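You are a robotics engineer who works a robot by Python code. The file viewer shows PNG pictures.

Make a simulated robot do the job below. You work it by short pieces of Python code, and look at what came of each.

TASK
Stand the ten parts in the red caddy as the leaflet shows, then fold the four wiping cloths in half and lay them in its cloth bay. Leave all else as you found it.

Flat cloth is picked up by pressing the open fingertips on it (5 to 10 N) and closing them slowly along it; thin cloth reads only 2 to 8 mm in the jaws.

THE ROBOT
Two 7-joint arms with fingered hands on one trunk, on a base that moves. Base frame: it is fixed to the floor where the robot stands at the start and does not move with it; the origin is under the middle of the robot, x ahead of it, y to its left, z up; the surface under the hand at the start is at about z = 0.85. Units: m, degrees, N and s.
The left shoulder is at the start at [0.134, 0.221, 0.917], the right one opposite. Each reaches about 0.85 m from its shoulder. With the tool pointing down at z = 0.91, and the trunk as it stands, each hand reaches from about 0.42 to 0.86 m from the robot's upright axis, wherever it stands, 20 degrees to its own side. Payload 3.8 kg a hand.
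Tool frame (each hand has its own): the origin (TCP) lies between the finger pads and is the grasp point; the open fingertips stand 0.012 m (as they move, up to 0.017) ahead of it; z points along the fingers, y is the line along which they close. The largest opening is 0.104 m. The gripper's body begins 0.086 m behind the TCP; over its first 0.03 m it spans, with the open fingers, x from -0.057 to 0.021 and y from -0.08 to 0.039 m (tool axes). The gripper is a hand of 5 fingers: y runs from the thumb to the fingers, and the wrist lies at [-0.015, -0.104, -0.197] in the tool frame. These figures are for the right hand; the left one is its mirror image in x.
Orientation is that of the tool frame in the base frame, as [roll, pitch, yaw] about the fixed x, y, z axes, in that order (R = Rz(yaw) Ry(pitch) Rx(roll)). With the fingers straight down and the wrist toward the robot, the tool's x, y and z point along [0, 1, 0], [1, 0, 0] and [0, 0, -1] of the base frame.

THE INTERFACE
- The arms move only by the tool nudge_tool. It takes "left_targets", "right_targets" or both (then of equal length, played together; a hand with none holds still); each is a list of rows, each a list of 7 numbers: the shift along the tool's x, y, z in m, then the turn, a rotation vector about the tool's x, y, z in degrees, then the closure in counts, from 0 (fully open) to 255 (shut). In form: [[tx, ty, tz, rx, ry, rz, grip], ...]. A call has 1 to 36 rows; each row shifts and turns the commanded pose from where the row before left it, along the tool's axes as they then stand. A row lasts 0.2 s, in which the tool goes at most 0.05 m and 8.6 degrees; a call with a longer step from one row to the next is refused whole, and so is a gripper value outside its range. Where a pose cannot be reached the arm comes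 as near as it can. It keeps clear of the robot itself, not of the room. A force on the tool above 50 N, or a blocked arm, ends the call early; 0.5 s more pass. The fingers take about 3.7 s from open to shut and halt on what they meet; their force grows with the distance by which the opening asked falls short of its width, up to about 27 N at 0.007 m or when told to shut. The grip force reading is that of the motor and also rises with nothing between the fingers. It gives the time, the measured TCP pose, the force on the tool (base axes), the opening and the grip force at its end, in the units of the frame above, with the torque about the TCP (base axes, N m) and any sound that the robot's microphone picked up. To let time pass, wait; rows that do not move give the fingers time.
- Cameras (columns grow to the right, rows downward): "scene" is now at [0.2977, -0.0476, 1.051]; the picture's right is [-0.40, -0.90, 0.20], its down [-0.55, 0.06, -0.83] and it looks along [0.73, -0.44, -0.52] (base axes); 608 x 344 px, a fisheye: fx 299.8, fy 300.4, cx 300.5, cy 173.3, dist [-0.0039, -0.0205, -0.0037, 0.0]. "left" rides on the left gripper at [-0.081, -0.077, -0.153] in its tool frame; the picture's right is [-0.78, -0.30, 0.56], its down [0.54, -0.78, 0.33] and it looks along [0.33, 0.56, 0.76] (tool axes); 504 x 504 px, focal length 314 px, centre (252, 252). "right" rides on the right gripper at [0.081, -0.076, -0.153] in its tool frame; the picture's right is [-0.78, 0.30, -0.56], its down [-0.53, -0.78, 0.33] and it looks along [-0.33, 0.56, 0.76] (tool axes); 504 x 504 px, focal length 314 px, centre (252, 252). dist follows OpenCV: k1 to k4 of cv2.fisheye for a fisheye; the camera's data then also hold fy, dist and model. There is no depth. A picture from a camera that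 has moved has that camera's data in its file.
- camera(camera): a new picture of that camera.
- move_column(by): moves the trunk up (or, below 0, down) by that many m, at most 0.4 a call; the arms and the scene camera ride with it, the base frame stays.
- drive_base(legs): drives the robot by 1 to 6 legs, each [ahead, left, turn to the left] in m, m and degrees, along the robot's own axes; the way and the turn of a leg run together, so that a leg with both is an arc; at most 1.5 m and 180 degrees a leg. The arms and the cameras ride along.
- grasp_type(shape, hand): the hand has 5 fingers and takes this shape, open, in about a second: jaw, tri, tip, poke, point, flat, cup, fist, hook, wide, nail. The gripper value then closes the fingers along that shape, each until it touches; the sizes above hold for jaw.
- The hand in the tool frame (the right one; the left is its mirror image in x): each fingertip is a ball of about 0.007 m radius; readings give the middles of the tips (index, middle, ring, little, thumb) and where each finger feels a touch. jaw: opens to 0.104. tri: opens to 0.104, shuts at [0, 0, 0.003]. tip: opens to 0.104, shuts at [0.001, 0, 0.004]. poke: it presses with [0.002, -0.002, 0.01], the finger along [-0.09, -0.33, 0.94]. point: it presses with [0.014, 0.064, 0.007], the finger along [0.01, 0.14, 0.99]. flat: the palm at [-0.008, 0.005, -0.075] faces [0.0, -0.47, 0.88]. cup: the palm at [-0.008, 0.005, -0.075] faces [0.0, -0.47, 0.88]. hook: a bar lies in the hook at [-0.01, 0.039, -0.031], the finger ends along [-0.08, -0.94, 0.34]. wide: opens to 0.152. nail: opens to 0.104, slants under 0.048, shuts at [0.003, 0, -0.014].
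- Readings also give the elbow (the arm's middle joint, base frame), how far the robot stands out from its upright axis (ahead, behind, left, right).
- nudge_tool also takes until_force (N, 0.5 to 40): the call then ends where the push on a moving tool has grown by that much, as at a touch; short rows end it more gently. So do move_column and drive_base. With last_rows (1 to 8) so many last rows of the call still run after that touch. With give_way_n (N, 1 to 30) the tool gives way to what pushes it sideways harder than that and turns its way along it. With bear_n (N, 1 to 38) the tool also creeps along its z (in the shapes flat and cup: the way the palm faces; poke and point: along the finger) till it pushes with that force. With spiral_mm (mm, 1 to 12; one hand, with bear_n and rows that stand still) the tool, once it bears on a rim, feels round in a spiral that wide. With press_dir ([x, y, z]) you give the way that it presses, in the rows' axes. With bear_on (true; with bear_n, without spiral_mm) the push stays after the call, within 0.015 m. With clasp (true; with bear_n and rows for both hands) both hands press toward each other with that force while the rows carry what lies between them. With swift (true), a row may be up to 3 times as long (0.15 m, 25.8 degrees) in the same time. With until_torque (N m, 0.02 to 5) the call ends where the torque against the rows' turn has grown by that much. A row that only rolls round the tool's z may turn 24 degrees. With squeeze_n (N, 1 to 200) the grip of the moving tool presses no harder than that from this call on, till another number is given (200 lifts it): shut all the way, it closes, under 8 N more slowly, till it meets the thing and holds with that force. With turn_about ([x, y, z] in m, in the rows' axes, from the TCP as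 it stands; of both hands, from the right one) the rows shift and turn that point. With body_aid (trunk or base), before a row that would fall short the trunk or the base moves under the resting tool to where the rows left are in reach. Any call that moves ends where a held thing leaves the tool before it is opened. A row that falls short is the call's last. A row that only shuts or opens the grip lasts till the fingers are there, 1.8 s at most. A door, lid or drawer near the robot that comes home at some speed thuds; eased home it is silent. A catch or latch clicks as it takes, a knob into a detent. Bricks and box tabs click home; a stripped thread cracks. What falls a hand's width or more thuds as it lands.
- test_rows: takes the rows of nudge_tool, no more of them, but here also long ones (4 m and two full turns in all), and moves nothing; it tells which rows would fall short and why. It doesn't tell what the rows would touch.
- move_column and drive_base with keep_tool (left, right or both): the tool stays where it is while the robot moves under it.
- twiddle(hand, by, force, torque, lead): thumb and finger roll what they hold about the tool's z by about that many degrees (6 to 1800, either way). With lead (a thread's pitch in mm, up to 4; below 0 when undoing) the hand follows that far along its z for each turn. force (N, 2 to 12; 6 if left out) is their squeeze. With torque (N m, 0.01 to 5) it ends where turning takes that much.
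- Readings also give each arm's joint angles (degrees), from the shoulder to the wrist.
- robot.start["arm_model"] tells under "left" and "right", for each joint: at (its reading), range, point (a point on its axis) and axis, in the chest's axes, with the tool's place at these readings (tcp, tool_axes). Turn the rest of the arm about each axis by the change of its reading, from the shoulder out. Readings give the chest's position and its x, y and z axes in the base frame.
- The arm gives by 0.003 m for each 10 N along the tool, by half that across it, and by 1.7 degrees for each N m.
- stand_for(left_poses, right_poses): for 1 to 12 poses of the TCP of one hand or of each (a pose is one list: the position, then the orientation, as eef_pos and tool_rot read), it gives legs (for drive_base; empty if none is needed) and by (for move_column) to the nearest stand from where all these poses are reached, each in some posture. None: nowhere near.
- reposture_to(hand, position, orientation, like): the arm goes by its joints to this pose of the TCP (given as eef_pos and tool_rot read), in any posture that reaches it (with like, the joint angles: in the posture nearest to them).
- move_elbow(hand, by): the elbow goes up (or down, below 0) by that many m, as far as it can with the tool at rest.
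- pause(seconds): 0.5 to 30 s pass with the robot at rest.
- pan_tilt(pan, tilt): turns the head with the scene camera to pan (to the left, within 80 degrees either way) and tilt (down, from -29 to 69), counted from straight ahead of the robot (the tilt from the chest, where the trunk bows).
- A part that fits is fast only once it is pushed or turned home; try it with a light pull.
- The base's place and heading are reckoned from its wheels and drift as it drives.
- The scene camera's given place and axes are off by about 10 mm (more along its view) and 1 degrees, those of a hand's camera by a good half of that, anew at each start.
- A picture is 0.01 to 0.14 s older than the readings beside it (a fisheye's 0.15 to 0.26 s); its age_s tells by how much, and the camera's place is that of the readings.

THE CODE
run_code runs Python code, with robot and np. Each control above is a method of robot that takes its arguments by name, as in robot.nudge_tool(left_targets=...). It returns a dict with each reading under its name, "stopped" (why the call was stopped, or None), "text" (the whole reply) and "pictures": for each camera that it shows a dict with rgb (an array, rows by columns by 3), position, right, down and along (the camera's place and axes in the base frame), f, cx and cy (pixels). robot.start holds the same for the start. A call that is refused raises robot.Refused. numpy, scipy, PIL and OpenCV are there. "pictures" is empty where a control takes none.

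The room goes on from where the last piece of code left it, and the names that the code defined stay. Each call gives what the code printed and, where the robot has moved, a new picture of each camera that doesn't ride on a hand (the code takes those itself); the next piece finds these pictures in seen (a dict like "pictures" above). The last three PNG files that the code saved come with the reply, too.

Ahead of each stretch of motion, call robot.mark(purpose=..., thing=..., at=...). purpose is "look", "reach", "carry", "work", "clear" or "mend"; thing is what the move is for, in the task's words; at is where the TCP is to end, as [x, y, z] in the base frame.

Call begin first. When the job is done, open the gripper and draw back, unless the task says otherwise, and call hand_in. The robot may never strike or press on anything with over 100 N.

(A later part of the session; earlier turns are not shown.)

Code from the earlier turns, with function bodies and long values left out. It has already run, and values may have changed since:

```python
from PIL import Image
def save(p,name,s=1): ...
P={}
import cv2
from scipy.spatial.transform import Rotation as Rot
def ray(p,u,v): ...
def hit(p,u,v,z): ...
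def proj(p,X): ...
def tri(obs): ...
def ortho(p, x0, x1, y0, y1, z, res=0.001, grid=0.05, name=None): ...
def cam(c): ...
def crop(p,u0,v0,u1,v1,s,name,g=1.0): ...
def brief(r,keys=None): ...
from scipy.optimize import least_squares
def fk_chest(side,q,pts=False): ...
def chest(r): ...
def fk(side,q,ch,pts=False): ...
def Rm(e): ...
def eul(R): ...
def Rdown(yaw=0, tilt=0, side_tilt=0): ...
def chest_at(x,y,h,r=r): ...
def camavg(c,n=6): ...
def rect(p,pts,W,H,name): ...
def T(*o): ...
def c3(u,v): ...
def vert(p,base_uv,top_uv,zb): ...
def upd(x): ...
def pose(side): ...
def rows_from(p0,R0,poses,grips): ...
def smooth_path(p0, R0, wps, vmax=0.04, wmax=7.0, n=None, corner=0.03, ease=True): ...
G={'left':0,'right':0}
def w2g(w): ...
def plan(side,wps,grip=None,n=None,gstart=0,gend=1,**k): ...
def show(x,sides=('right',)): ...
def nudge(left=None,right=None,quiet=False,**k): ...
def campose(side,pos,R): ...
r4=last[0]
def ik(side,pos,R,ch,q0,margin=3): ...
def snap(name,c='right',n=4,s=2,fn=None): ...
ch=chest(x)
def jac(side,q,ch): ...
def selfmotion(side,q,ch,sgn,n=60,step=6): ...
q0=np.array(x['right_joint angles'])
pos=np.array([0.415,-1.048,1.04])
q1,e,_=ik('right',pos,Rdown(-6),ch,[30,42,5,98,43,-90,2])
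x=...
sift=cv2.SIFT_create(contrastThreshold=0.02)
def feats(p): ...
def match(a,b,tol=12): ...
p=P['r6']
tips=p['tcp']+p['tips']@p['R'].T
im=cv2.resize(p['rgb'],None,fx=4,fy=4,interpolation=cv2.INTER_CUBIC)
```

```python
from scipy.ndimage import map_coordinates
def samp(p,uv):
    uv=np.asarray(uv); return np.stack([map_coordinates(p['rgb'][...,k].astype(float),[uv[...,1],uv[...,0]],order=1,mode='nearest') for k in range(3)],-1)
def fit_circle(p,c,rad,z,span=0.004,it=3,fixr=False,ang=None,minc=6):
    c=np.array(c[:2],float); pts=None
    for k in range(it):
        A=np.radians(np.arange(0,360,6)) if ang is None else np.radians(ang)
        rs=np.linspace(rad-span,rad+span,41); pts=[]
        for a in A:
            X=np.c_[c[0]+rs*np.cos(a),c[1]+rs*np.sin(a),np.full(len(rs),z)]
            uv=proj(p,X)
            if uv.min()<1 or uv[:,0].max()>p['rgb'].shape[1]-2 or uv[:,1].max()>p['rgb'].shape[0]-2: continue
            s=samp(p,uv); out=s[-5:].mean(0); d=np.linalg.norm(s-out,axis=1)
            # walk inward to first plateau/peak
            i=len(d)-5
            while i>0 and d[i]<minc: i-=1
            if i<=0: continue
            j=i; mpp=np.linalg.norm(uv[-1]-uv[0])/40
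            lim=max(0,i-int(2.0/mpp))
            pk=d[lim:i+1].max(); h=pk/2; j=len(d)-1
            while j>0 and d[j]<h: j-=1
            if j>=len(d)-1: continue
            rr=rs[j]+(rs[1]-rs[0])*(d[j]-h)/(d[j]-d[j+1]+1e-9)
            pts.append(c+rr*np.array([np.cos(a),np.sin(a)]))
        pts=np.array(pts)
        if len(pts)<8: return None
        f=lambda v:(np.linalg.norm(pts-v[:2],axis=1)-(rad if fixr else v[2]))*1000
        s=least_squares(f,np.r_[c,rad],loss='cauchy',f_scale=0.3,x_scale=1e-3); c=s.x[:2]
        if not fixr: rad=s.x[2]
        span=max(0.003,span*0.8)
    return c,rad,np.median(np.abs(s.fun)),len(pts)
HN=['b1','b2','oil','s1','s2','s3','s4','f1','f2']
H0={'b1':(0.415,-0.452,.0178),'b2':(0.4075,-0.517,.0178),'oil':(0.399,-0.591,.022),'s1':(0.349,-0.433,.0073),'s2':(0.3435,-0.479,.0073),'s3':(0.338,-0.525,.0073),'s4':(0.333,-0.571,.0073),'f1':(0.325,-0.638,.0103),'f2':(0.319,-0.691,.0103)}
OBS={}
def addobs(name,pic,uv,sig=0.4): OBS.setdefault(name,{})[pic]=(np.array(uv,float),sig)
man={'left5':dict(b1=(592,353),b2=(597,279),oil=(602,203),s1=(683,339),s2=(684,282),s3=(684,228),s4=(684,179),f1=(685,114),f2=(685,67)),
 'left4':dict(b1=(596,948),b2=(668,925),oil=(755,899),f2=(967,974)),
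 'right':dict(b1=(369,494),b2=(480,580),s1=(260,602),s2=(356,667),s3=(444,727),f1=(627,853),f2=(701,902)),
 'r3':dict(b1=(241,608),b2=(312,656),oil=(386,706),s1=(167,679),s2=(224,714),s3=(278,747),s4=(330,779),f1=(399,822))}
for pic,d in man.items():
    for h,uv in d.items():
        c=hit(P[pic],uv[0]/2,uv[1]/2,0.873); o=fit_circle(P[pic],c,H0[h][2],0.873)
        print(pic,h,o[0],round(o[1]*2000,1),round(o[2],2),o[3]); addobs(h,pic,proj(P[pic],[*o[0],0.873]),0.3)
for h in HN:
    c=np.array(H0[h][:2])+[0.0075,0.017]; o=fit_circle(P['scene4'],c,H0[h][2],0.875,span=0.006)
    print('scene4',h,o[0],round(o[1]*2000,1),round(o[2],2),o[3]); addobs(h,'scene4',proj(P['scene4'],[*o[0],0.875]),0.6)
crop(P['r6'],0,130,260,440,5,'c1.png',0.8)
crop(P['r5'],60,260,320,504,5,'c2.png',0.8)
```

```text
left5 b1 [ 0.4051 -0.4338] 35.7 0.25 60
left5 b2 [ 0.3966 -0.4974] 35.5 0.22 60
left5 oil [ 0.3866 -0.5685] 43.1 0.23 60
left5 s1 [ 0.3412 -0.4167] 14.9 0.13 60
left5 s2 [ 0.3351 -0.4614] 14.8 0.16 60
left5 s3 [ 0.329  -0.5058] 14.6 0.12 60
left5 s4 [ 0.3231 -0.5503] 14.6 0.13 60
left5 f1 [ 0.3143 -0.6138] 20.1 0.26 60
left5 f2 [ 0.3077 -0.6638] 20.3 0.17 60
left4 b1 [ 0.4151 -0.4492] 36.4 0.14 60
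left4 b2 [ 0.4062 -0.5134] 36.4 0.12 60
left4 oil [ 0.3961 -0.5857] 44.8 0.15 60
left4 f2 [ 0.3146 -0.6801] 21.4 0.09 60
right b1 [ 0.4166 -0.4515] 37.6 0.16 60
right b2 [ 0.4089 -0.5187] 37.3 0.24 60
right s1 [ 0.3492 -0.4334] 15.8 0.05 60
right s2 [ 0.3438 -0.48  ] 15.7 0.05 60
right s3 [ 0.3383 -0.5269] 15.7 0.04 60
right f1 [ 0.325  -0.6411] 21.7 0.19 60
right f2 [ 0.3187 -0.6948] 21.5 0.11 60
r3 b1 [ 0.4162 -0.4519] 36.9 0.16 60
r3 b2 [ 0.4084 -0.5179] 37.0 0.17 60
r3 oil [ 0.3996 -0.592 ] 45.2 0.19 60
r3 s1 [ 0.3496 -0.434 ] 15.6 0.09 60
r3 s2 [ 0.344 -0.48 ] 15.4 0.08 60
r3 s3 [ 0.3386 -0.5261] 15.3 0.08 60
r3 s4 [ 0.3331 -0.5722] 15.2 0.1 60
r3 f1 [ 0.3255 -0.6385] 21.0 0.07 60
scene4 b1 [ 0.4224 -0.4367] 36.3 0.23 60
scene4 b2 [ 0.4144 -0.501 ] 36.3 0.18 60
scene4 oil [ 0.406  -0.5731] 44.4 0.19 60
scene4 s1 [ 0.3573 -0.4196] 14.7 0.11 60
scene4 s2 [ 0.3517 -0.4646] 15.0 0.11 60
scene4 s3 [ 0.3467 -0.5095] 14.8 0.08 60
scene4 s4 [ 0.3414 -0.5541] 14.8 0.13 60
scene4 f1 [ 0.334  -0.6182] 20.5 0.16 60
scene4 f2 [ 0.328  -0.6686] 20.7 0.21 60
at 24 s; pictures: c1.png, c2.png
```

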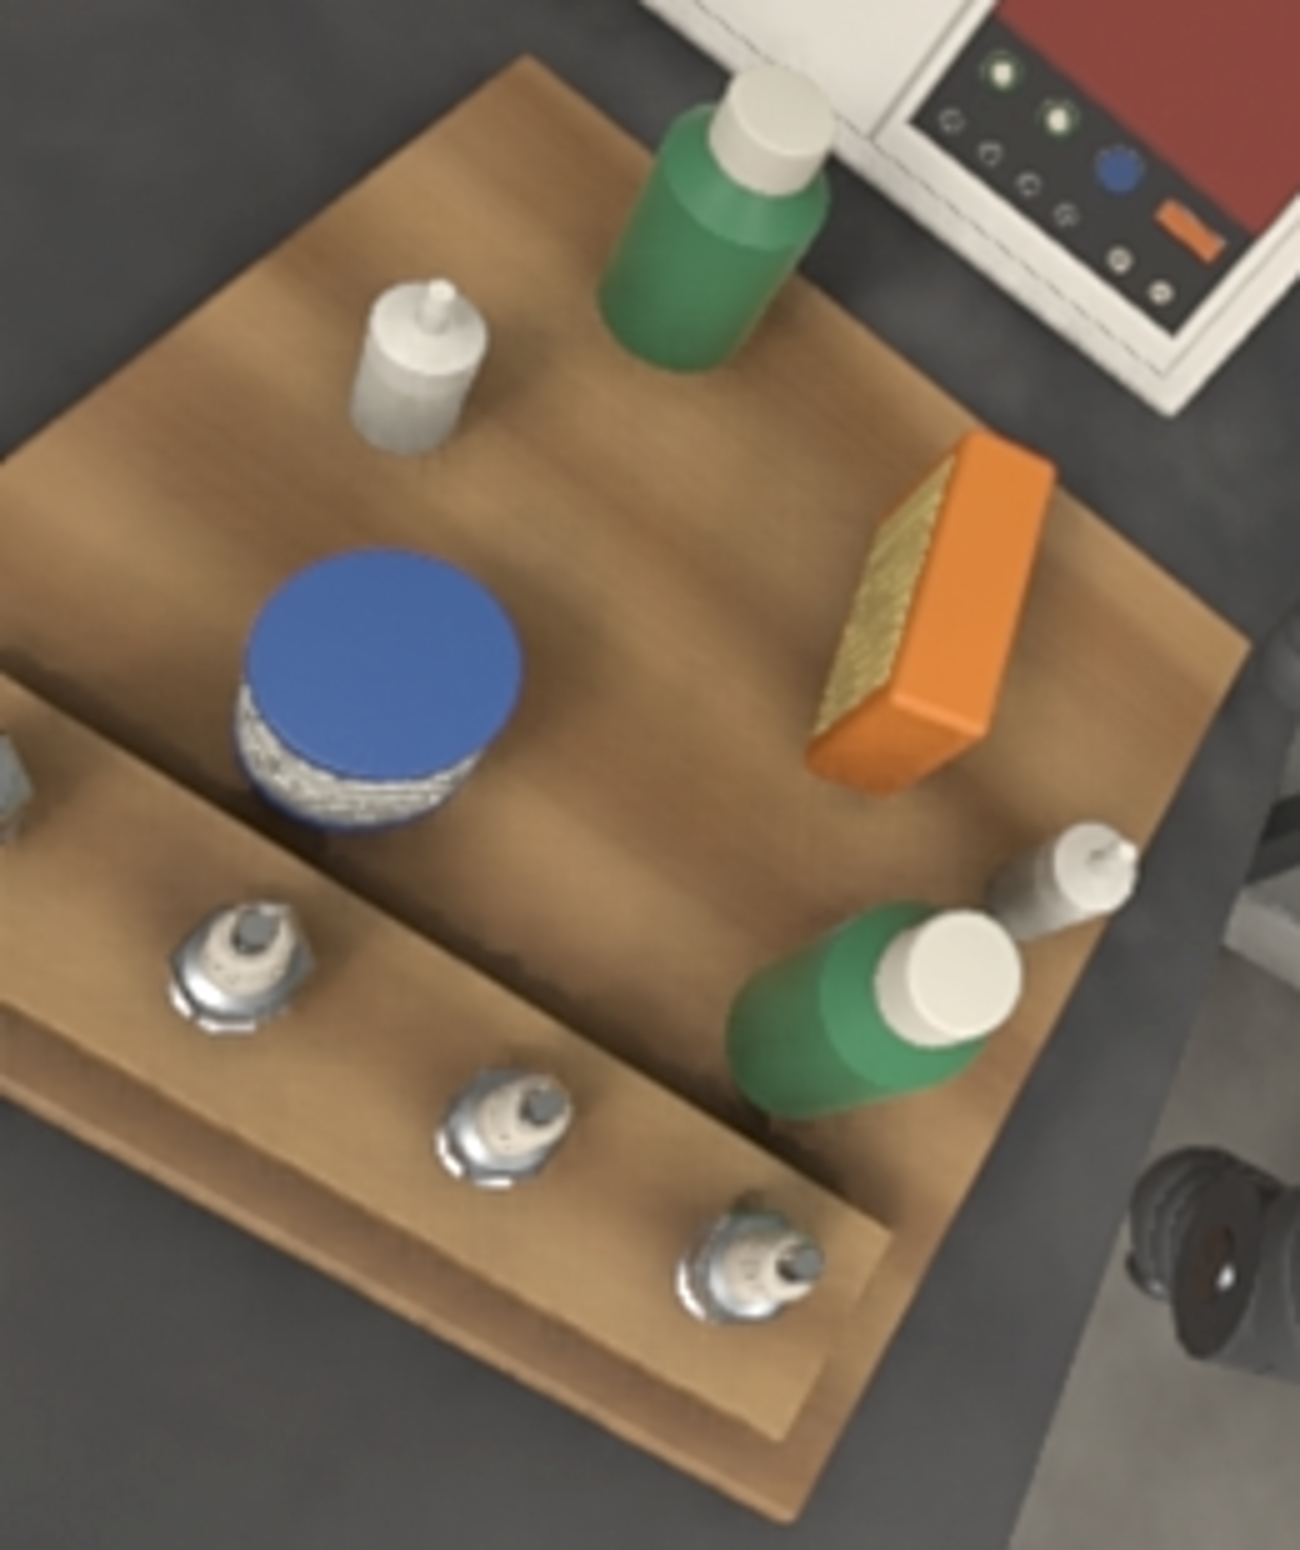

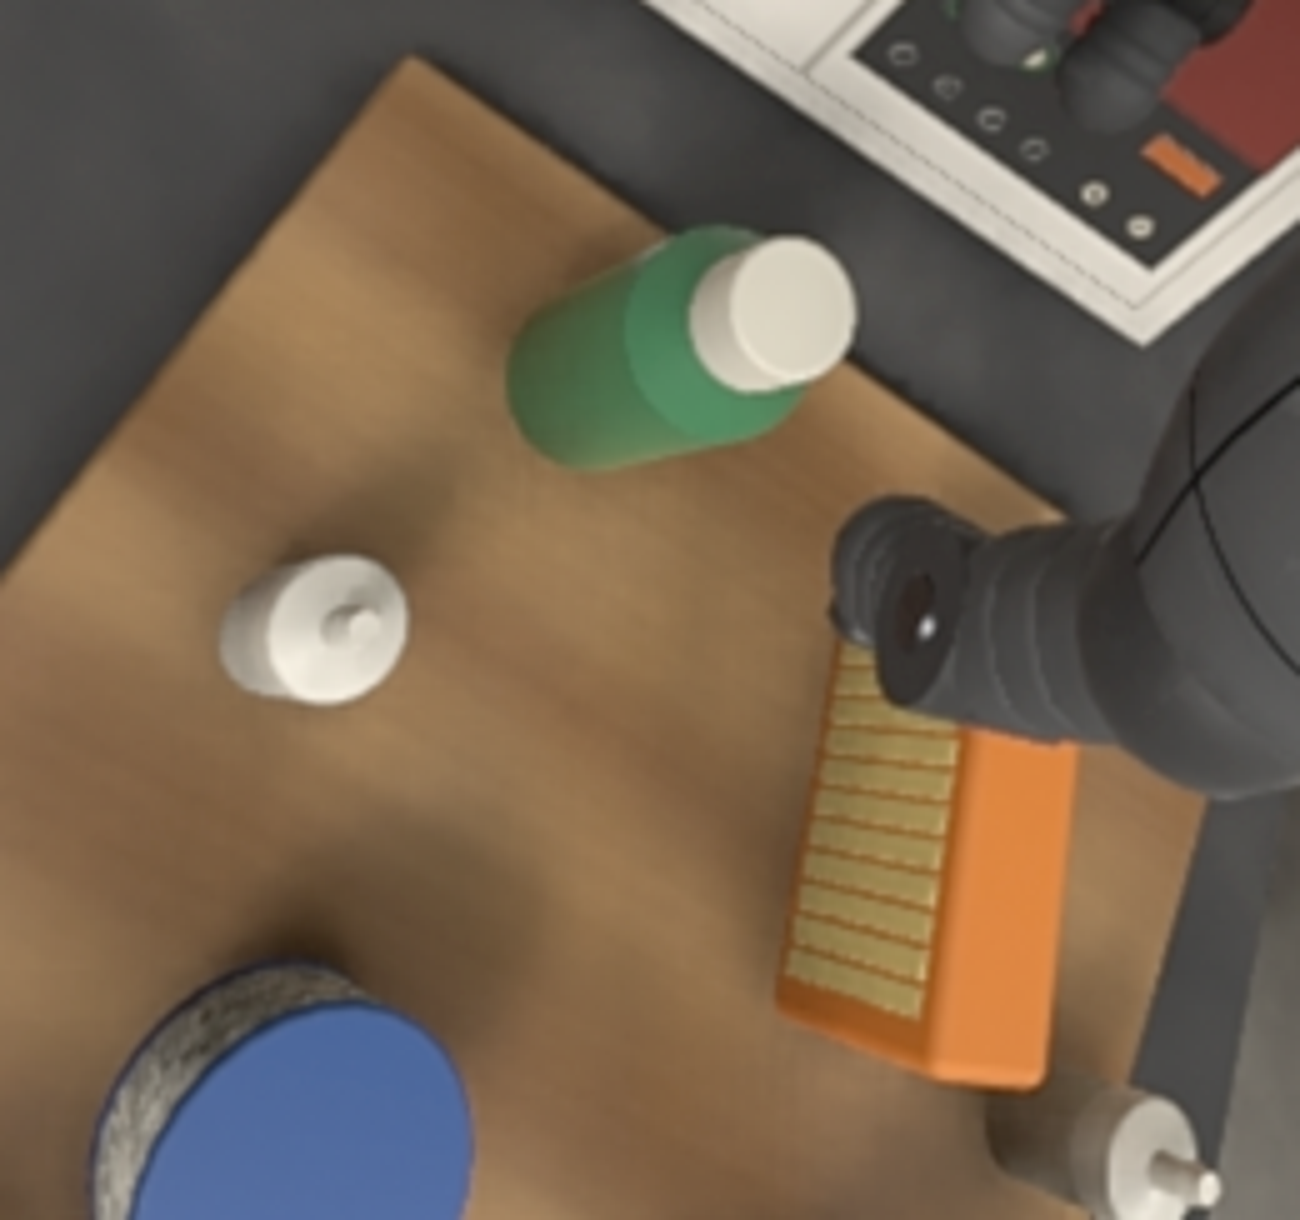

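```python
def cu(u0,v0,s): return lambda U,V:(u0+(U+.5)/s-.5,v0+(V+.5)/s-.5)
a=cu(0,130,5); b=cu(60,260,5); c=cu(0,100,6); f2=cu(0,0,2); f25=cu(0,0,2.5)
for n,uv in dict(bot1=(781,111),bot2=(964,972),oilT=(384,663),ff1=(442,290),ff2=(1128,853),p2=(256,931),p3=(543,1106),p4=(803,1266),aBL=(973,430),aBR=(1057,470),aFR=(986,734),aFL=(892,692),aFLb=(806,768),wBL=(527,54),wBR=(1254,645),wFR=(792,1526),rBR=(890,1235),rFR=(780,1441)).items(): addobs(n,'r6',a(*uv),0.5)
for n,uv in dict(bot1=(793,309),ff1=(364,622),ff2=(1208,1186),aFR=(1046,1086),aFL=(931,1078),aFLb=(775,1003),wBL=(411,55)).items(): addobs(n,'r5',b(*uv),0.5)
for n,uv in dict(bot1=(787,124),bot2=(897,683),oilT=(511,484),ff1=(547,241),ff2=(1040,668),p1=(238,466),p2=(435,607),p3=(617,741),p4=(790,869),aBL=(941,371),aBR=(1002,408),aFR=(934,575),aFL=(868,543),aFLb=(820,622),wBL=(610,103),wBR=(1195,592),wFR=(792,1113),rBR=(868,930),rFR=(785,1036),rFL=(72,540)).items(): addobs(n,'right4',c(*uv),0.5)
addobs('wBL','left4',f2(944,429),0.7); addobs('wBL','left5',f2(434,75),3)
OBS['wBL'].pop('left5')
for n,uv in dict(bot1=(900,356),bot2=(1048,430),oilT=(938,470),wBL=(827,404),wFR=(1097,543),cBR=(692,397),cFR=(726,552),cFL=(334,592),cBL=(368,432),blueBR=(317,537),blueFR=(278,782),blueFL=(72,765)).items(): addobs(n,'scene4',f25(*uv),1.0)
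for n,uv in dict(cBR=(768,522),cFR=(923,773),cFL=(524,913)).items(): addobs(n,'left4',f2(*uv),0.7)
for n,uv in dict(cBR=(393,168),cFR=(558,70),cFL=(527,403),blueFR=(765,467),blueFL=(798,985),blueBL=(390,868)).items(): addobs(n,'left5',f2(*uv),0.7)
for n,uv in dict(cBL=(373,366),cBR=(617,571),cFL=(226,537),blueBR=(248,409)).items(): addobs(n,'r3',f2(*uv),0.7)
for n,uv in dict(cBL=(531,166),cFL=(362,351),blueBR=(350,217)).items(): addobs(n,'right',f2(*uv),0.7)
rng=np.random.default_rng(0)
def addsift(a,b,n=25):
    m=match(a,b); idx=rng.permutation(len(m))[:n]
    for i in idx:
        k='sift_%s_%s_%d'%(a,b,i); addobs(k,a,m[i][0],0.5); addobs(k,b,m[i][1],0.5)
for a_,b_ in [('right4','r5'),('right4','r6'),('r5','r6'),('left4','r5'),('left4','left5'),('left4','r6')]: addsift(a_,b_)
for n in ('right','r3'): P[n]['cam']='right'; P[n]['stand']='A'
TIPOBS=[('r6',0,cu(200,200,4)(246,247)),('r6',1,cu(200,200,4)(326,305)),('r6',4,cu(200,200,4)(154,690))]
def Cax(p): return np.array([p['right'],p['down'],p['along']]).T
MOUNT={'right':np.zeros(6),'left':np.zeros(6),'scene':np.zeros(6)}; PERR={}; STAND={}; PT={}
def corr(p,m=None,e=None,st=None):
    m=MOUNT[p['cam']] if m is None else m
    q=dict(p); C=Cax(p); o=np.array(p['position'])+C@m[3:]; C=C@Rot.from_rotvec(m[:3]).as_matrix()
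    if e is not None:
        E=Rot.from_rotvec(e[:3]).as_matrix(); piv=p.get('tcp',p['position']); o=piv+E@(o-piv)+e[3:]; C=E@C
    if st is not None:
        E=Rot.from_rotvec([0,0,st[2]]).as_matrix(); o=E@o+[st[0],st[1],0]; C=E@C
    q['position']=o; q['right'],q['down'],q['along']=C.T; return q
from scipy.sparse import lil_matrix
def BA(verbose=True):
    names=[n for n in OBS if len(OBS[n])>=2]; pics=sorted({p for n in names for p in OBS[n]}); stands=sorted({P[p]['stand'] for p in pics if 'stand' in P[p]})
    cams=['right','left','scene']; ip={p:18+6*i for i,p in enumerate(pics)}; o=18+6*len(pics); ist={s:o+3*i for i,s in enumerate(stands)}; o+=3*len(stands)
    ix={n:o+3*i for i,n in enumerate(names)}; N=o+3*len(names); v0=np.zeros(N)
    for i,c in enumerate(cams): v0[6*i:6*i+6]=MOUNT[c]
    for p in pics: v0[ip[p]:ip[p]+6]=PERR.get(p,0)
    for s in stands: v0[ist[s]:ist[s]+3]=STAND.get(s,0)
    for n in names: v0[ix[n]:ix[n]+3]=PT[n] if n in PT else tri([(corr(P[p]),*OBS[n][p][0]) for p in OBS[n]])[0]
    per={p:[n for n in names if p in OBS[n]] for p in pics}
    dat={p:(np.array([[ix[n]+k for k in range(3)] for n in per[p]]),np.array([OBS[n][p][0] for n in per[p]]),np.array([OBS[n][p][1] for n in per[p]])) for p in pics}
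    hs=[h for h in HN if h in ix]
    def f(v,dep=None):
        out=[]
        for p in pics:
            ci=6*cams.index(P[p]['cam']); s=P[p].get('stand')
            q=corr(P[p],v[ci:ci+6],v[ip[p]:ip[p]+6],v[ist[s]:ist[s]+3] if s else None)
            I,uv,sg=dat[p]; e=((np.atleast_2d(proj(q,v[I]))-uv)/sg[:,None]); e=e/np.sqrt(np.sqrt(1+(e/2)**2)); out.append(e.ravel())
            if dep is not None:
                for row in I:
                    for k in range(2): dep.append(list(range(ci,ci+6))+list(range(ip[p],ip[p]+6))+(list(range(ist[s],ist[s]+3)) if s else [])+list(row))
        for p,k,uv in TIPOBS:
            ci=6*cams.index(P[p]['cam']); out.append((proj(corr(P[p],v[ci:ci+6]),P[p]['tcp']+P[p]['R']@P[p]['tips'][k])-uv)/1.2)
            if dep is not None: dep+= [list(range(ci,ci+6))]*2
        sg=np.r_[[np.radians(0.4)]*3,[0.0035]*3,[np.radians(0.4)]*3,[0.0035]*3,[np.radians(0.7)]*3,[0.008]*3,np.tile(np.r_[[np.radians(0.25)]*3,[0.0018]*3],len(pics)),np.tile([0.01,0.01,0.015],len(stands))]
        out.append(v[:o]/sg)
        if dep is not None: dep+=[[i] for i in range(o)]
        for h in hs[1:]:
            out.append([(v[ix[h]+2]-v[ix[hs[0]]+2])/0.0007])
            if dep is not None: dep.append([ix[h]+2,ix[hs[0]]+2])
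        return np.concatenate(out)
    dep=[]; r0=f(v0,dep); S=lil_matrix((len(r0),N),dtype=int)
    for i,d in enumerate(dep): S[i,d]=1
    from scipy.optimize._numdiff import approx_derivative, group_columns
    grp=group_columns(S); v=v0.copy()
    for it in range(12):
        J=approx_derivative(f,v,method='2-point',abs_step=1e-7,sparsity=(S,grp)).toarray(); e=f(v)
        d=np.linalg.solve(J.T@J+1e2*np.eye(N),-J.T@e); v=v+d
        if np.abs(d).max()<1e-5: break
    for i,c in enumerate(cams): MOUNT[c]=v[6*i:6*i+6].copy()
    for p in pics: PERR[p]=v[ip[p]:ip[p]+6].copy()
    for s in stands: STAND[s]=v[ist[s]:ist[s]+3].copy()
    for n in names: PT[n]=v[ix[n]:ix[n]+3].copy()
    e=f(v); print('rms',np.sqrt((e**2).mean()),'it',it)
    if verbose:
        for c in cams: print(c,np.degrees(MOUNT[c][:3]).round(2),(MOUNT[c][3:]*1000).round(1))
        for p in pics: print(p,np.degrees(PERR[p][:3]).round(2),(PERR[p][3:]*1000).round(1))
        print(STAND)
        for n in names:
            if not n.startswith('sift'): print(n,PT[n],[round(float(np.linalg.norm(proj(cp(p),PT[n])-OBS[n][p][0])),1) for p in OBS[n]])
def cp(n): return corr(P[n],None,PERR.get(n),STAND.get(P[n].get('stand')))
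BA()
```

```text
rms 0.9368231347267778 it 11
right [-0.16 -0.09  0.55] [-2.2 -1.4  0.5]
left [ 0.01 -0.91 -0.09] [-1.5  1.  -4.3]
scene [-0.3   0.98  0.19] [  0.9  -0.6 -17.3]
left4 [ 0.01 -0.1   0.15] [-0.7  0.  -0.9]
left5 [-0.04 -0.23 -0.03] [0.1 0.1 1.9]
r3 [ 0.11  0.14 -0.08] [-0.1 -0.4 -0.3]
r5 [ 0.14  0.04 -0.08] [-1.5 -0.  -1.1]
r6 [ 0.01 -0.2   0.03] [ 1.5 -0.1  1.6]
right [-0.02  0.11  0.05] [ 0.2  0.7 -1.5]
right4 [-0.12  0.01 -0.12] [ 1.1 -0.3 -0.3]
scene4 [-0.05  0.05 -0.11] [-0.6  0.2  0.6]
{'A': array([0.0012, 0.0077, 0.0003])}
b1 [ 0.4157 -0.4395  0.8736] [0.1, 0.2, 0.3, 0.0, 0.1]
b2 [ 0.4073 -0.505   0.8736] [0.1, 0.0, 0.8, 0.1, 0.2]
oil [ 0.3977 -0.5783  0.8735] [0.0, 0.0, 0.0, 0.1]
s1 [ 0.3496 -0.4211  0.8736] [0.1, 0.6, 0.1, 0.1]
s2 [ 0.3436 -0.4667  0.8737] [0.1, 0.8, 0.1, 0.1]
s3 [ 0.3377 -0.5123  0.8737] [0.1, 1.1, 0.1, 0.0]
s4 [ 0.3319 -0.558   0.8738] [0.1, 0.1, 0.1]
f1 [ 0.3235 -0.6233  0.8737] [0.1, 1.5, 0.2, 0.0]
f2 [ 0.3168 -0.6745  0.8739] [0.1, 0.1, 1.9, 0.2]
bot1 [ 0.5689 -0.958   0.9411] [0.4, 0.2, 0.1, 0.3]
bot2 [ 0.4261 -1.0468  0.9405] [0.2, 0.1, 1.7]
oilT [ 0.452  -0.9442  0.8971] [0.1, 0.1, 0.3]
ff1 [ 0.5158 -0.9222  0.9111] [0.1, 0.1, 0.2]
ff2 [ 0.471  -1.0837  0.9107] [0.5, 0.1, 0.7]
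p2 [ 0.3999 -0.948   0.9176] [0.0, 0.1]
p3 [ 0.3893 -0.996   0.9162] [0.1, 0.1]
p4 [ 0.3783 -1.0448  0.9152] [0.1, 0.1]
aBL [ 0.546  -1.0223  0.9106] [0.3, 0.4]
aBR [ 0.5463 -1.0425  0.9116] [0.1, 0.2]
aFR [ 0.4801 -1.0458  0.914 ] [0.1, 0.2, 0.5]
aFL [ 0.4785 -1.0252  0.914 ] [1.2, 0.5, 0.8]
aFLb [ 0.4799 -1.0263  0.8599] [0.4, 0.1, 0.9]
wBL [ 0.6138 -0.9044  0.8595] [0.2, 0.1, 0.1, 0.2, 0.3]
wBR [ 0.5648 -1.1287  0.8572] [0.1, 0.1]
wFR [ 0.3407 -1.0774  0.8573] [0.2, 0.3, 1.5]
rBR [ 0.3926 -1.074   0.8707] [0.0, 0.0]
rFR [ 0.3536 -1.0651  0.8722] [0.2, 0.3]
cBR [ 0.619  -0.7547  0.8988] [1.1, 0.5, 0.2, 1.2]
cFR [ 0.4163 -0.7286  0.8997] [0.4, 0.1, 0.2]
cFL [ 0.4593 -0.401   0.8978] [1.5, 0.0, 1.6, 6.2, 3.3]
cBL [ 0.6572 -0.4287  0.9046] [0.3, 0.2, 0.1]
blueBR [ 0.5791 -0.3597  0.851 ] [0.7, 0.6, 0.3]
blueFR [ 0.3195 -0.3282  0.8473] [0.2, 0.1]
blueFL [ 0.3493 -0.0671  0.8453] [0.1, 0.9]
at 24 s; pictures: none, as the robot has not moved
```

```python
OBS['cFL'].pop('right'); OBS['cFL'].pop('r3'); BA(False); BA(False)
print(MOUNT['right'],PERR['r6'],{h:PT[h] for h in ['bot2','bot1','b1','b2','f2']},[np.linalg.norm(proj(cp('right'),PT[h])-OBS[h]['right'][0]).round(1) for h in HN if 'right' in OBS[h]])
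def circ(c,rad,z,n=48):
    A=np.linspace(0,2*np.pi,n); return np.c_[c[0]+rad*np.cos(A),c[1]+rad*np.sin(A),np.full(n,z)]
def overlay(p,curves,name='c1.png',ctr=None,half=80,s=6,g=0.7,ret=False):
    if ctr is None: ctr=proj(p,p['tcp'])
    u0=int(np.clip(ctr[0]-half,0,p['rgb'].shape[1]-2*half)); v0=int(np.clip(ctr[1]-half,0,p['rgb'].shape[0]-2*half))
    im=cv2.resize((255*(p['rgb'][v0:v0+2*half,u0:u0+2*half]/255)**g).astype(np.uint8),None,fx=s,fy=s,interpolation=cv2.INTER_CUBIC)
    cols=[(255,0,0),(0,255,255),(255,255,0),(255,0,255),(0,255,0),(255,128,0)]
    for i,X in enumerate(curves):
        uv=(np.atleast_2d(proj(p,X))-[u0,v0]+.5)*s-.5
        if len(uv)==1: cv2.drawMarker(im,tuple(uv[0].round().astype(int)),cols[i%6],cv2.MARKER_CROSS,14,1)
        else: cv2.polylines(im,[(uv*16).round().astype(np.int32)],False,cols[i%6],1,cv2.LINE_AA,4)
    print('crop',u0,v0,s); overlay.cu=cu(u0,v0,s)
    if ret: return im
    Image.fromarray(im).save(name)
tg=PT['bot2']-PERR['r6'][3:]*0.7; print(tg)
x=nudge(right=plan('right',[((tg[0],tg[1],0.98),Rdown(-6)),((tg[0],tg[1],0.9365),Rdown(-6))],grip=w2g(0.042),vmax=0.025,corner=0.015))
p=corr(snap('r7',s=0)); overlay(p,[circ(tg,0.0105,tg[2]),circ(tg,0.016,0.858)],half=110,s=4)
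```

```text
rms 0.8933107822001237 it 11
rms 0.8932366683463306 it 11
[-0.0009 -0.002   0.0105 -0.0021 -0.001   0.0005] [-0.0002 -0.0033  0.0007  0.0015 -0.0001  0.0016] {'bot2': array([ 0.4263, -1.0467,  0.9405]), 'bot1': array([ 0.5689, -0.9579,  0.9414]), 'b1': array([ 0.4158, -0.4394,  0.8741]), 'b2': array([ 0.4073, -0.505 ,  0.874 ]), 'f2': array([ 0.3169, -0.6745,  0.8744])} [np.float64(0.0), np.float64(0.1), np.float64(0.0), np.float64(0.0), np.float64(0.0), np.float64(0.1), np.float64(0.1)]
[ 0.4252 -1.0467  0.9394]
t 26.0 stopped: None
right [0.4259, -1.0462, 0.9358] [179.8, -0.2, 84.2] F [0.1, -0.2, 0.4] T [0.02, 0.04, 0.01] w 0.0423 gf 0.0 q [22.2, 45.5, 0.9, 96.5, 44.6, -75.7, 4.2]
  right joints allow a turn about the tool's z of : [90.0, -100.0]
crop 148 203 4
at 26 s; pictures: scene, c1.png
```

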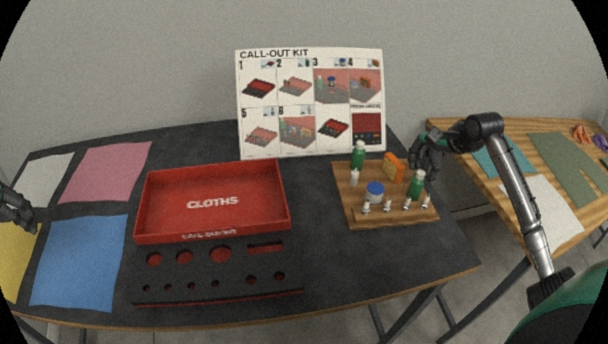

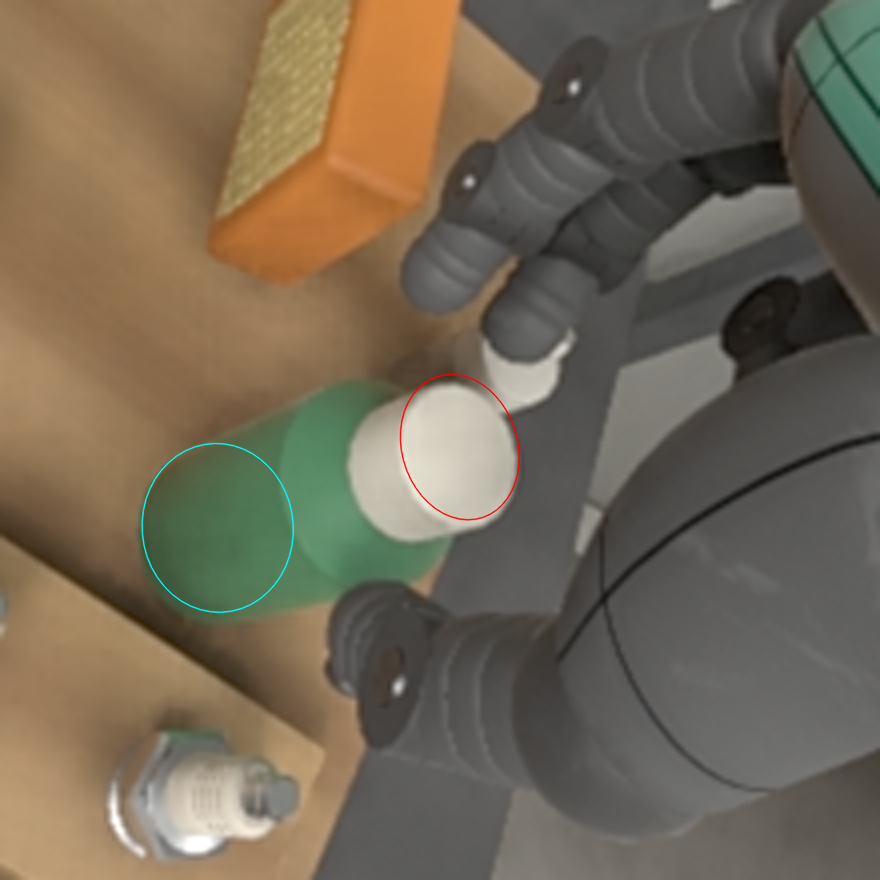

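```python
x=nudge(right=[[0,-0.0015,0,0,0,0,w2g(0.036)],[0,0,0,0,0,0,255],[0,0,0,0,0,0,255]],squeeze_n=10)
print(x['right_fingertips'])
p=corr(snap('r8',s=0)); overlay(p,[circ(p['tcp'],0.0105,tg[2]),circ(p['tcp'],0.016,0.858)],half=110,s=4)
```

```text
t 28.5 stopped: None
right [0.4246, -1.0455, 0.9362] [179.8, -0.2, 84.2] F [0.0, -0.3, 0.3] T [0.03, -0.01, 0.01] w 0.0115 gf 9.7 q [21.8, 45.6, 1.1, 97.0, 44.6, -75.7, 4.3]
  left_mean force : [0.19, -0.07, 0.08]
  right_mean force : [0.06, -0.23, 0.2]
  right_touch : [[0.0052, 0.0073, 0.0046], [-0.005, 0.0087, 0.0039], None, None, [-0.0007, -0.0105, 0.0036]]
  right joints allow a turn about the tool's z of : [90.0, -100.0]
[[0.0091, 0.0114, 0.0046], [-0.0081, 0.0125, 0.004], [-0.0241, -0.0067, -0.0619], [-0.0355, -0.0078, -0.0676], [0.0004, -0.0162, 0.0026]]
crop 148 203 4
at 28 s; pictures: scene, c1.png
```

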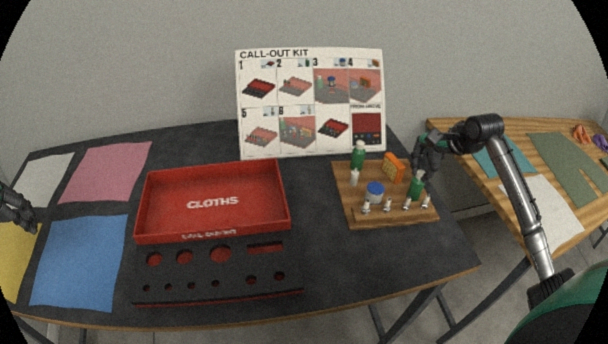

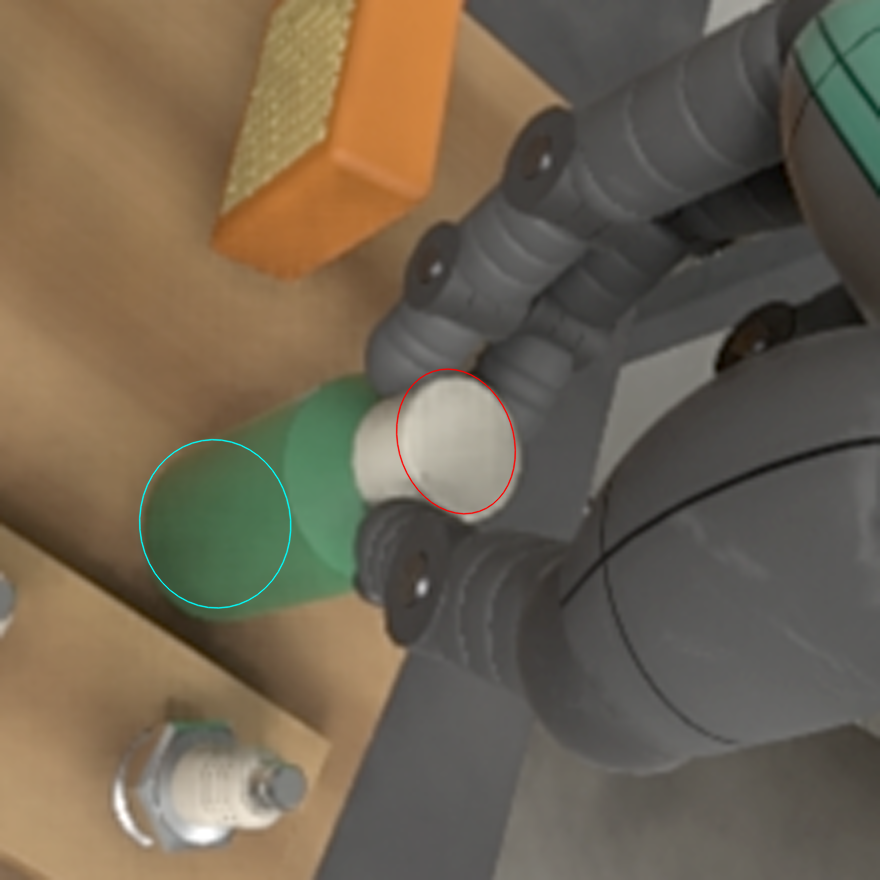

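```python
def test(left=None,right=None):
    a={}
    if left is not None: a['left_targets']=left
    if right is not None: a['right_targets']=right
    t=robot.test_rows(**a)['text']; ok='fall short' not in t or 'no row' in t.lower()
    print('TEST:',' | '.join(l for l in t.split('\n') if 'fingertips' not in l)); return 'would fall short' not in t
p0,R0=pose('right'); h=PT['b1']
rows=plan('right',[(p0+[0,0,0.085],R0),((h[0]-0.005,h[1]-0.03,1.02),Rdown(22)),((h[0],h[1],0.99),Rdown(24)),((h[0],h[1],0.963),Rdown(24))],corner=0.025)
print(len(rows))
if test(right=rows):
    robot.mark(purpose='carry',thing='green bottle (first)',at=[h[0],h[1],0.935])
    x=nudge(right=rows); print(x['right_fingertips'],x['right_elbow'])
    p=corr(snap('r9',s=2)); overlay(p,[circ(h,0.0182,h[2]),circ(p['tcp'],0.016,p['tcp'][2]-0.078)],ctr=proj(p,h),half=60,s=8)
    snap('l9','left')
```

```text
25
TEST: every row is in reach
t 33.8 stopped: None
right [0.4148, -0.4393, 0.962] [180.0, -0.2, 114.1] F [0.0, -0.2, -0.5] T [0.03, 0.0, 0.01] w 0.0115 gf 9.9 q [68.2, -1.4, -72.1, 85.9, 34.0, -79.7, 48.3]
  right_touch : [[0.0063, 0.0079, 0.0043], [-0.0053, 0.0094, 0.004], None, None, [0.0002, -0.0111, 0.0031]]
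  right joints allow a turn about the tool's z of : [60.0, -100.0]
[[0.0094, 0.0121, 0.0037], [-0.0081, 0.0125, 0.004], [-0.0246, -0.0043, -0.0657], [-0.0373, -0.0062, -0.0703], [0.0011, -0.0159, 0.0031]] [0.209, -0.7971, 1.0899]
crop 137 273 8
at 34 s; pictures: scene, right.png, c1.png, left.png
```

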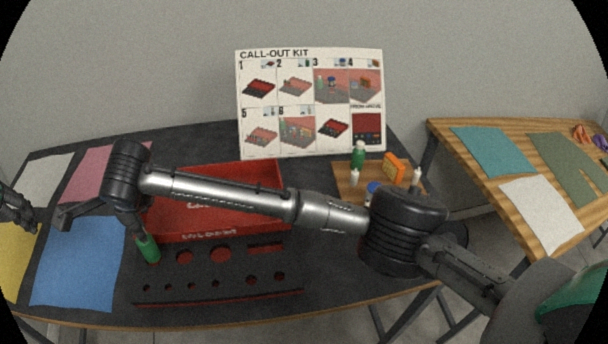

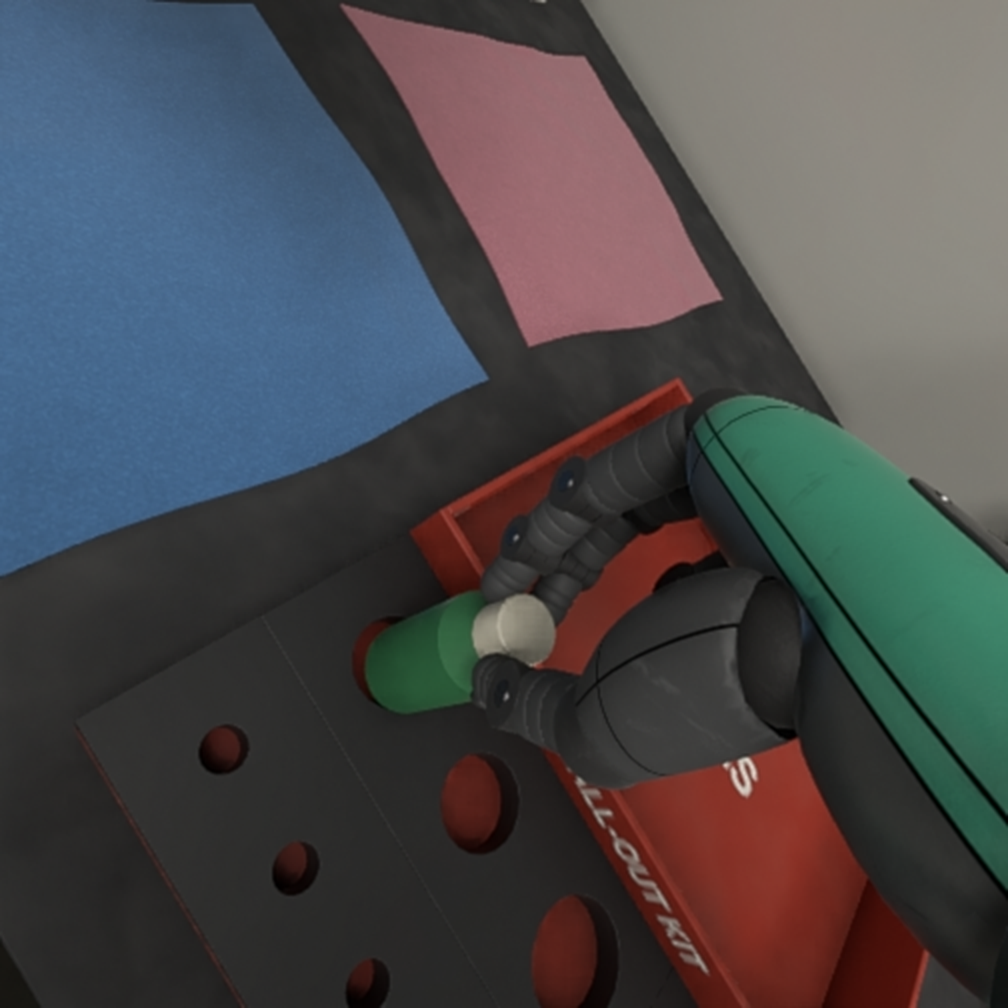

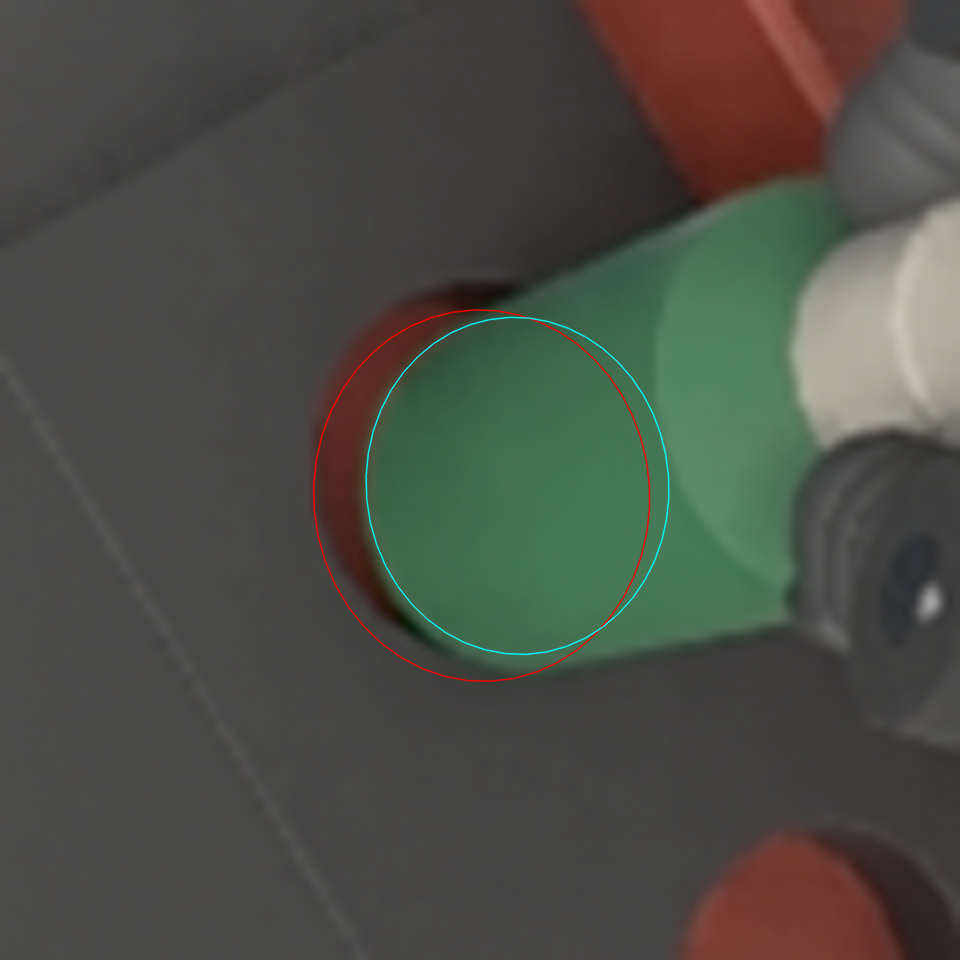

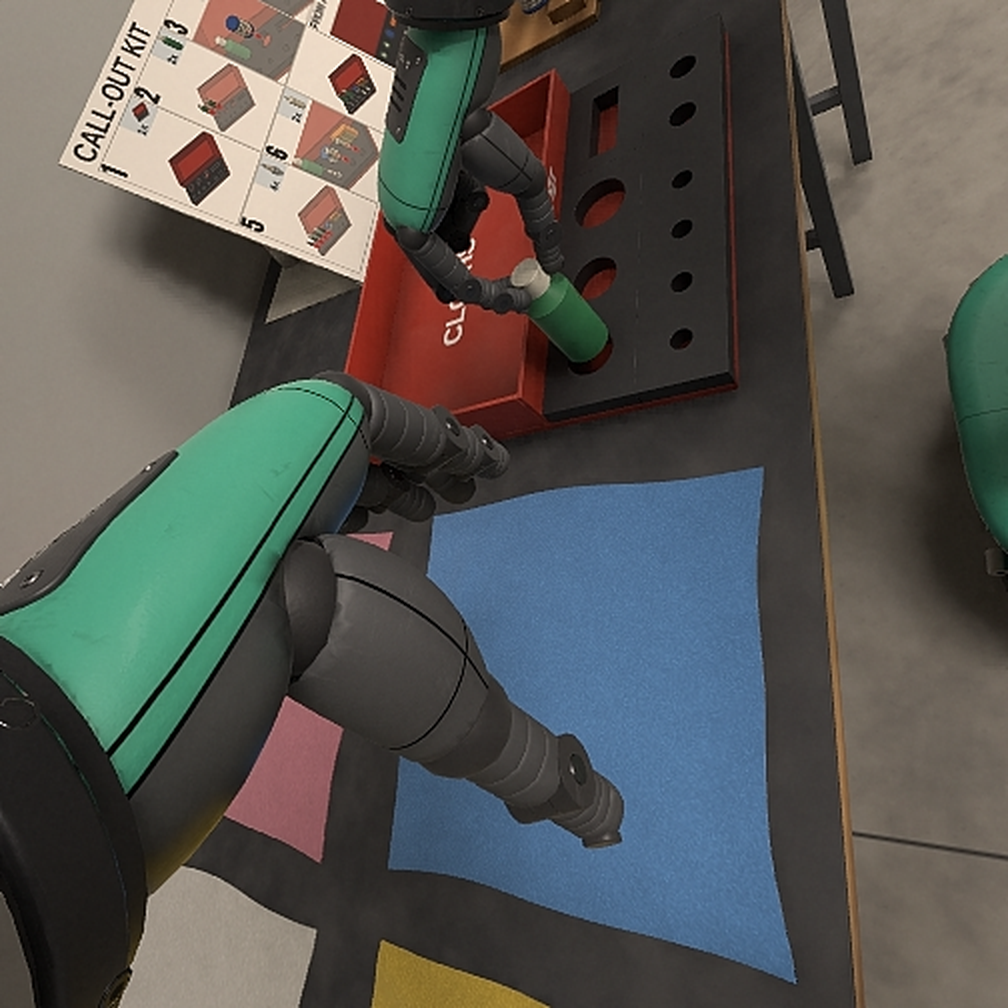

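```python
HR={'b1':.0182,'b2':.0182,'oil':.0222,'s1':.0075,'s2':.0075,'s3':.0075,'s4':.0075,'f1':.0104,'f2':.0104}
def register(name,holes,store=True,init=None,quiet=False):
    p=P[name]; e=np.zeros(6) if init is None else init.copy(); 
    for it in range(2):
        q=corr(p,None,e); obs=[]
        for h in holes:
            o=fit_circle(q,PT[h],HR[h],PT[h][2],span=0.006 if it==0 else 0.003)
            if o is None or o[2]>0.4 or abs(o[1]-HR[h])>0.001 or o[3]<45:
                if it and not quiet: print(' skip',h,o)
                continue
            obs.append((h,proj(q,[*o[0],PT[h][2]])))
        def f(e):
            q=corr(p,None,e); return np.r_[np.concatenate([(proj(q,PT[h])-uv)/0.25 for h,uv in obs]),e[:3]/np.radians(0.25),e[3:]/0.0025]
        s=least_squares(f,e,x_scale=1e-3); e=s.x
    PERR[name]=e
    if store:
        for h,uv in obs: addobs(h,name,uv,0.3)
    if not quiet: print(name,'err deg',np.degrees(e[:3]).round(2),'mm',(e[3:]*1000).round(1),'n',len(obs),'res',np.abs(s.fun[:-6]*0.25).max().round(2))
    return cp(name)
def arc_fit(q,c,rad,z,chan,span=0.004,half=75,fixr=True):
    # bottom arc of a cylinder that faces the camera; chan(rgb)-> high on part
    c=np.array(c[:2],float)
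    for it in range(3):
        a0=np.arctan2(*(q['position'][:2]-c)[::-1]); pts=[]
        for a in a0+np.radians(np.linspace(-half,half,31)):
            rs=np.linspace(rad-span,rad+span,41); X=np.c_[c[0]+rs*np.cos(a),c[1]+rs*np.sin(a),np.full(41,z)]
            s=chan(samp(q,proj(q,X))); lo=s[-4:].mean(); hi=s[:6].mean()
            if hi-lo<8: continue
            hh=(hi+lo)/2; j=40
            while j>0 and s[j]<hh: j-=1
            if j>=40: continue
            rr=rs[j]+(rs[1]-rs[0])*(s[j]-hh)/(s[j]-s[j+1]+1e-9); pts.append(c+rr*np.array([np.cos(a),np.sin(a)]))
        pts=np.array(pts)
        s=least_squares(lambda v:(np.linalg.norm(pts-v[:2],axis=1)-(rad if fixr else v[2]))*1000,np.r_[c,rad],loss='cauchy',f_scale=0.3,x_scale=1e-3); c=s.x[:2]
        if not fixr: rad=s.x[2]
    return c,rad,np.median(np.abs(s.fun)).round(2),len(pts)
green=lambda s:s[...,1]-np.minimum(s[...,0],s[...,2])*0-(s[...,2])*0.0 if False else s[...,1]-s[...,2]*0.5-s[...,0]*0.25
qr=register('r9',['s1','s2','b2','s3']); ql=register('l9',['s1','s2','s3','s4','f1','f2','oil'],init=PERR['left5'])
for z in (0.880,0.884,0.888):
    a=arc_fit(qr,PT['b1'],0.0165,z,green,span=0.006,fixr=False); b=arc_fit(ql,PT['b1'],0.0165,z,green,span=0.006,fixr=False); print(z,a,b)
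print(PT['b1'])
```

```text
skip s3 (array([ 0.3379, -0.5123]), np.float64(0.007734364677195805), np.float64(0.08479936399064837), 39)
r9 err deg [-0.03  0.02 -0.31] mm [-1.6 -2.3 -0.5] n 3 res 0.16
l9 err deg [-0.04 -0.   -0.16] mm [ 0.1 -0.4  0.6] n 7 res 0.07
0.88 (array([ 0.4145, -0.4433]), np.float64(0.016667346689878477), np.float64(0.06), 31) (array([ 0.4152, -0.4454]), np.float64(0.017165386044562275), np.float64(0.13), 31)
0.884 (array([ 0.4127, -0.4425]), np.float64(0.016358363140257362), np.float64(0.07), 31) (array([ 0.4133, -0.4419]), np.float64(0.016958052393930962), np.float64(0.13), 31)
0.888 (array([ 0.4109, -0.4417]), np.float64(0.01605297430848434), np.float64(0.07), 31) (array([ 0.4114, -0.4384]), np.float64(0.016748809895199904), np.float64(0.13), 31)
[ 0.4158 -0.4394  0.8741]
at 34 s; pictures: none, as the robot has not moved
```

```python
def lower(d,depth,force=4,step=0.005,first=0.003,dR=None):
    p0,R0=pose('right'); R1=R0 if dR is None else dR@R0
    zs=[first]+list(np.arange(first+step,depth+1e-6,step))
    ps=[(p0+[d[0],d[1],0],R1)]+[(p0+[d[0],d[1],-z],R1) for z in zs]
    return nudge(right=rows_from(p0,R0,ps,[G['right']]*len(ps)),until_force=force)
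x=lower((0.0028,0.003),0.034)
p=corr(snap('r10',s=0),None,PERR['r9']); overlay(p,[circ(PT['b1'],0.0182,PT['b1'][2])],ctr=proj(p,PT['b1']),half=70,s=6)
```

```text
t 35.9 stopped: stopped in row 8 (right hand): the force on the tool changed by as much as was asked; the commanded pose now lies on the row's line, as far along as the tool got
right [0.4172, -0.4359, 0.9401] [180.0, -0.2, 114.2] F [-0.2, -0.2, 0.4] T [0.03, 0.0, 0.01] w 0.0126 gf 10.4 q [69.3, -1.1, -76.3, 83.8, 35.0, -75.6, 50.5]
  right_touch : [[0.0067, 0.0083, 0.0041], [-0.0051, 0.0092, 0.0047], None, None, [0.0005, -0.0102, 0.0031]]
  right joints allow a turn about the tool's z of : [60.0, -90.0]
  stopped in row 8 (right hand) : the force on the tool changed by as much as was asked; the commanded pose now lies on the row's line, as far along as the tool got
crop 139 261 6
at 36 s; pictures: scene, c1.png
```

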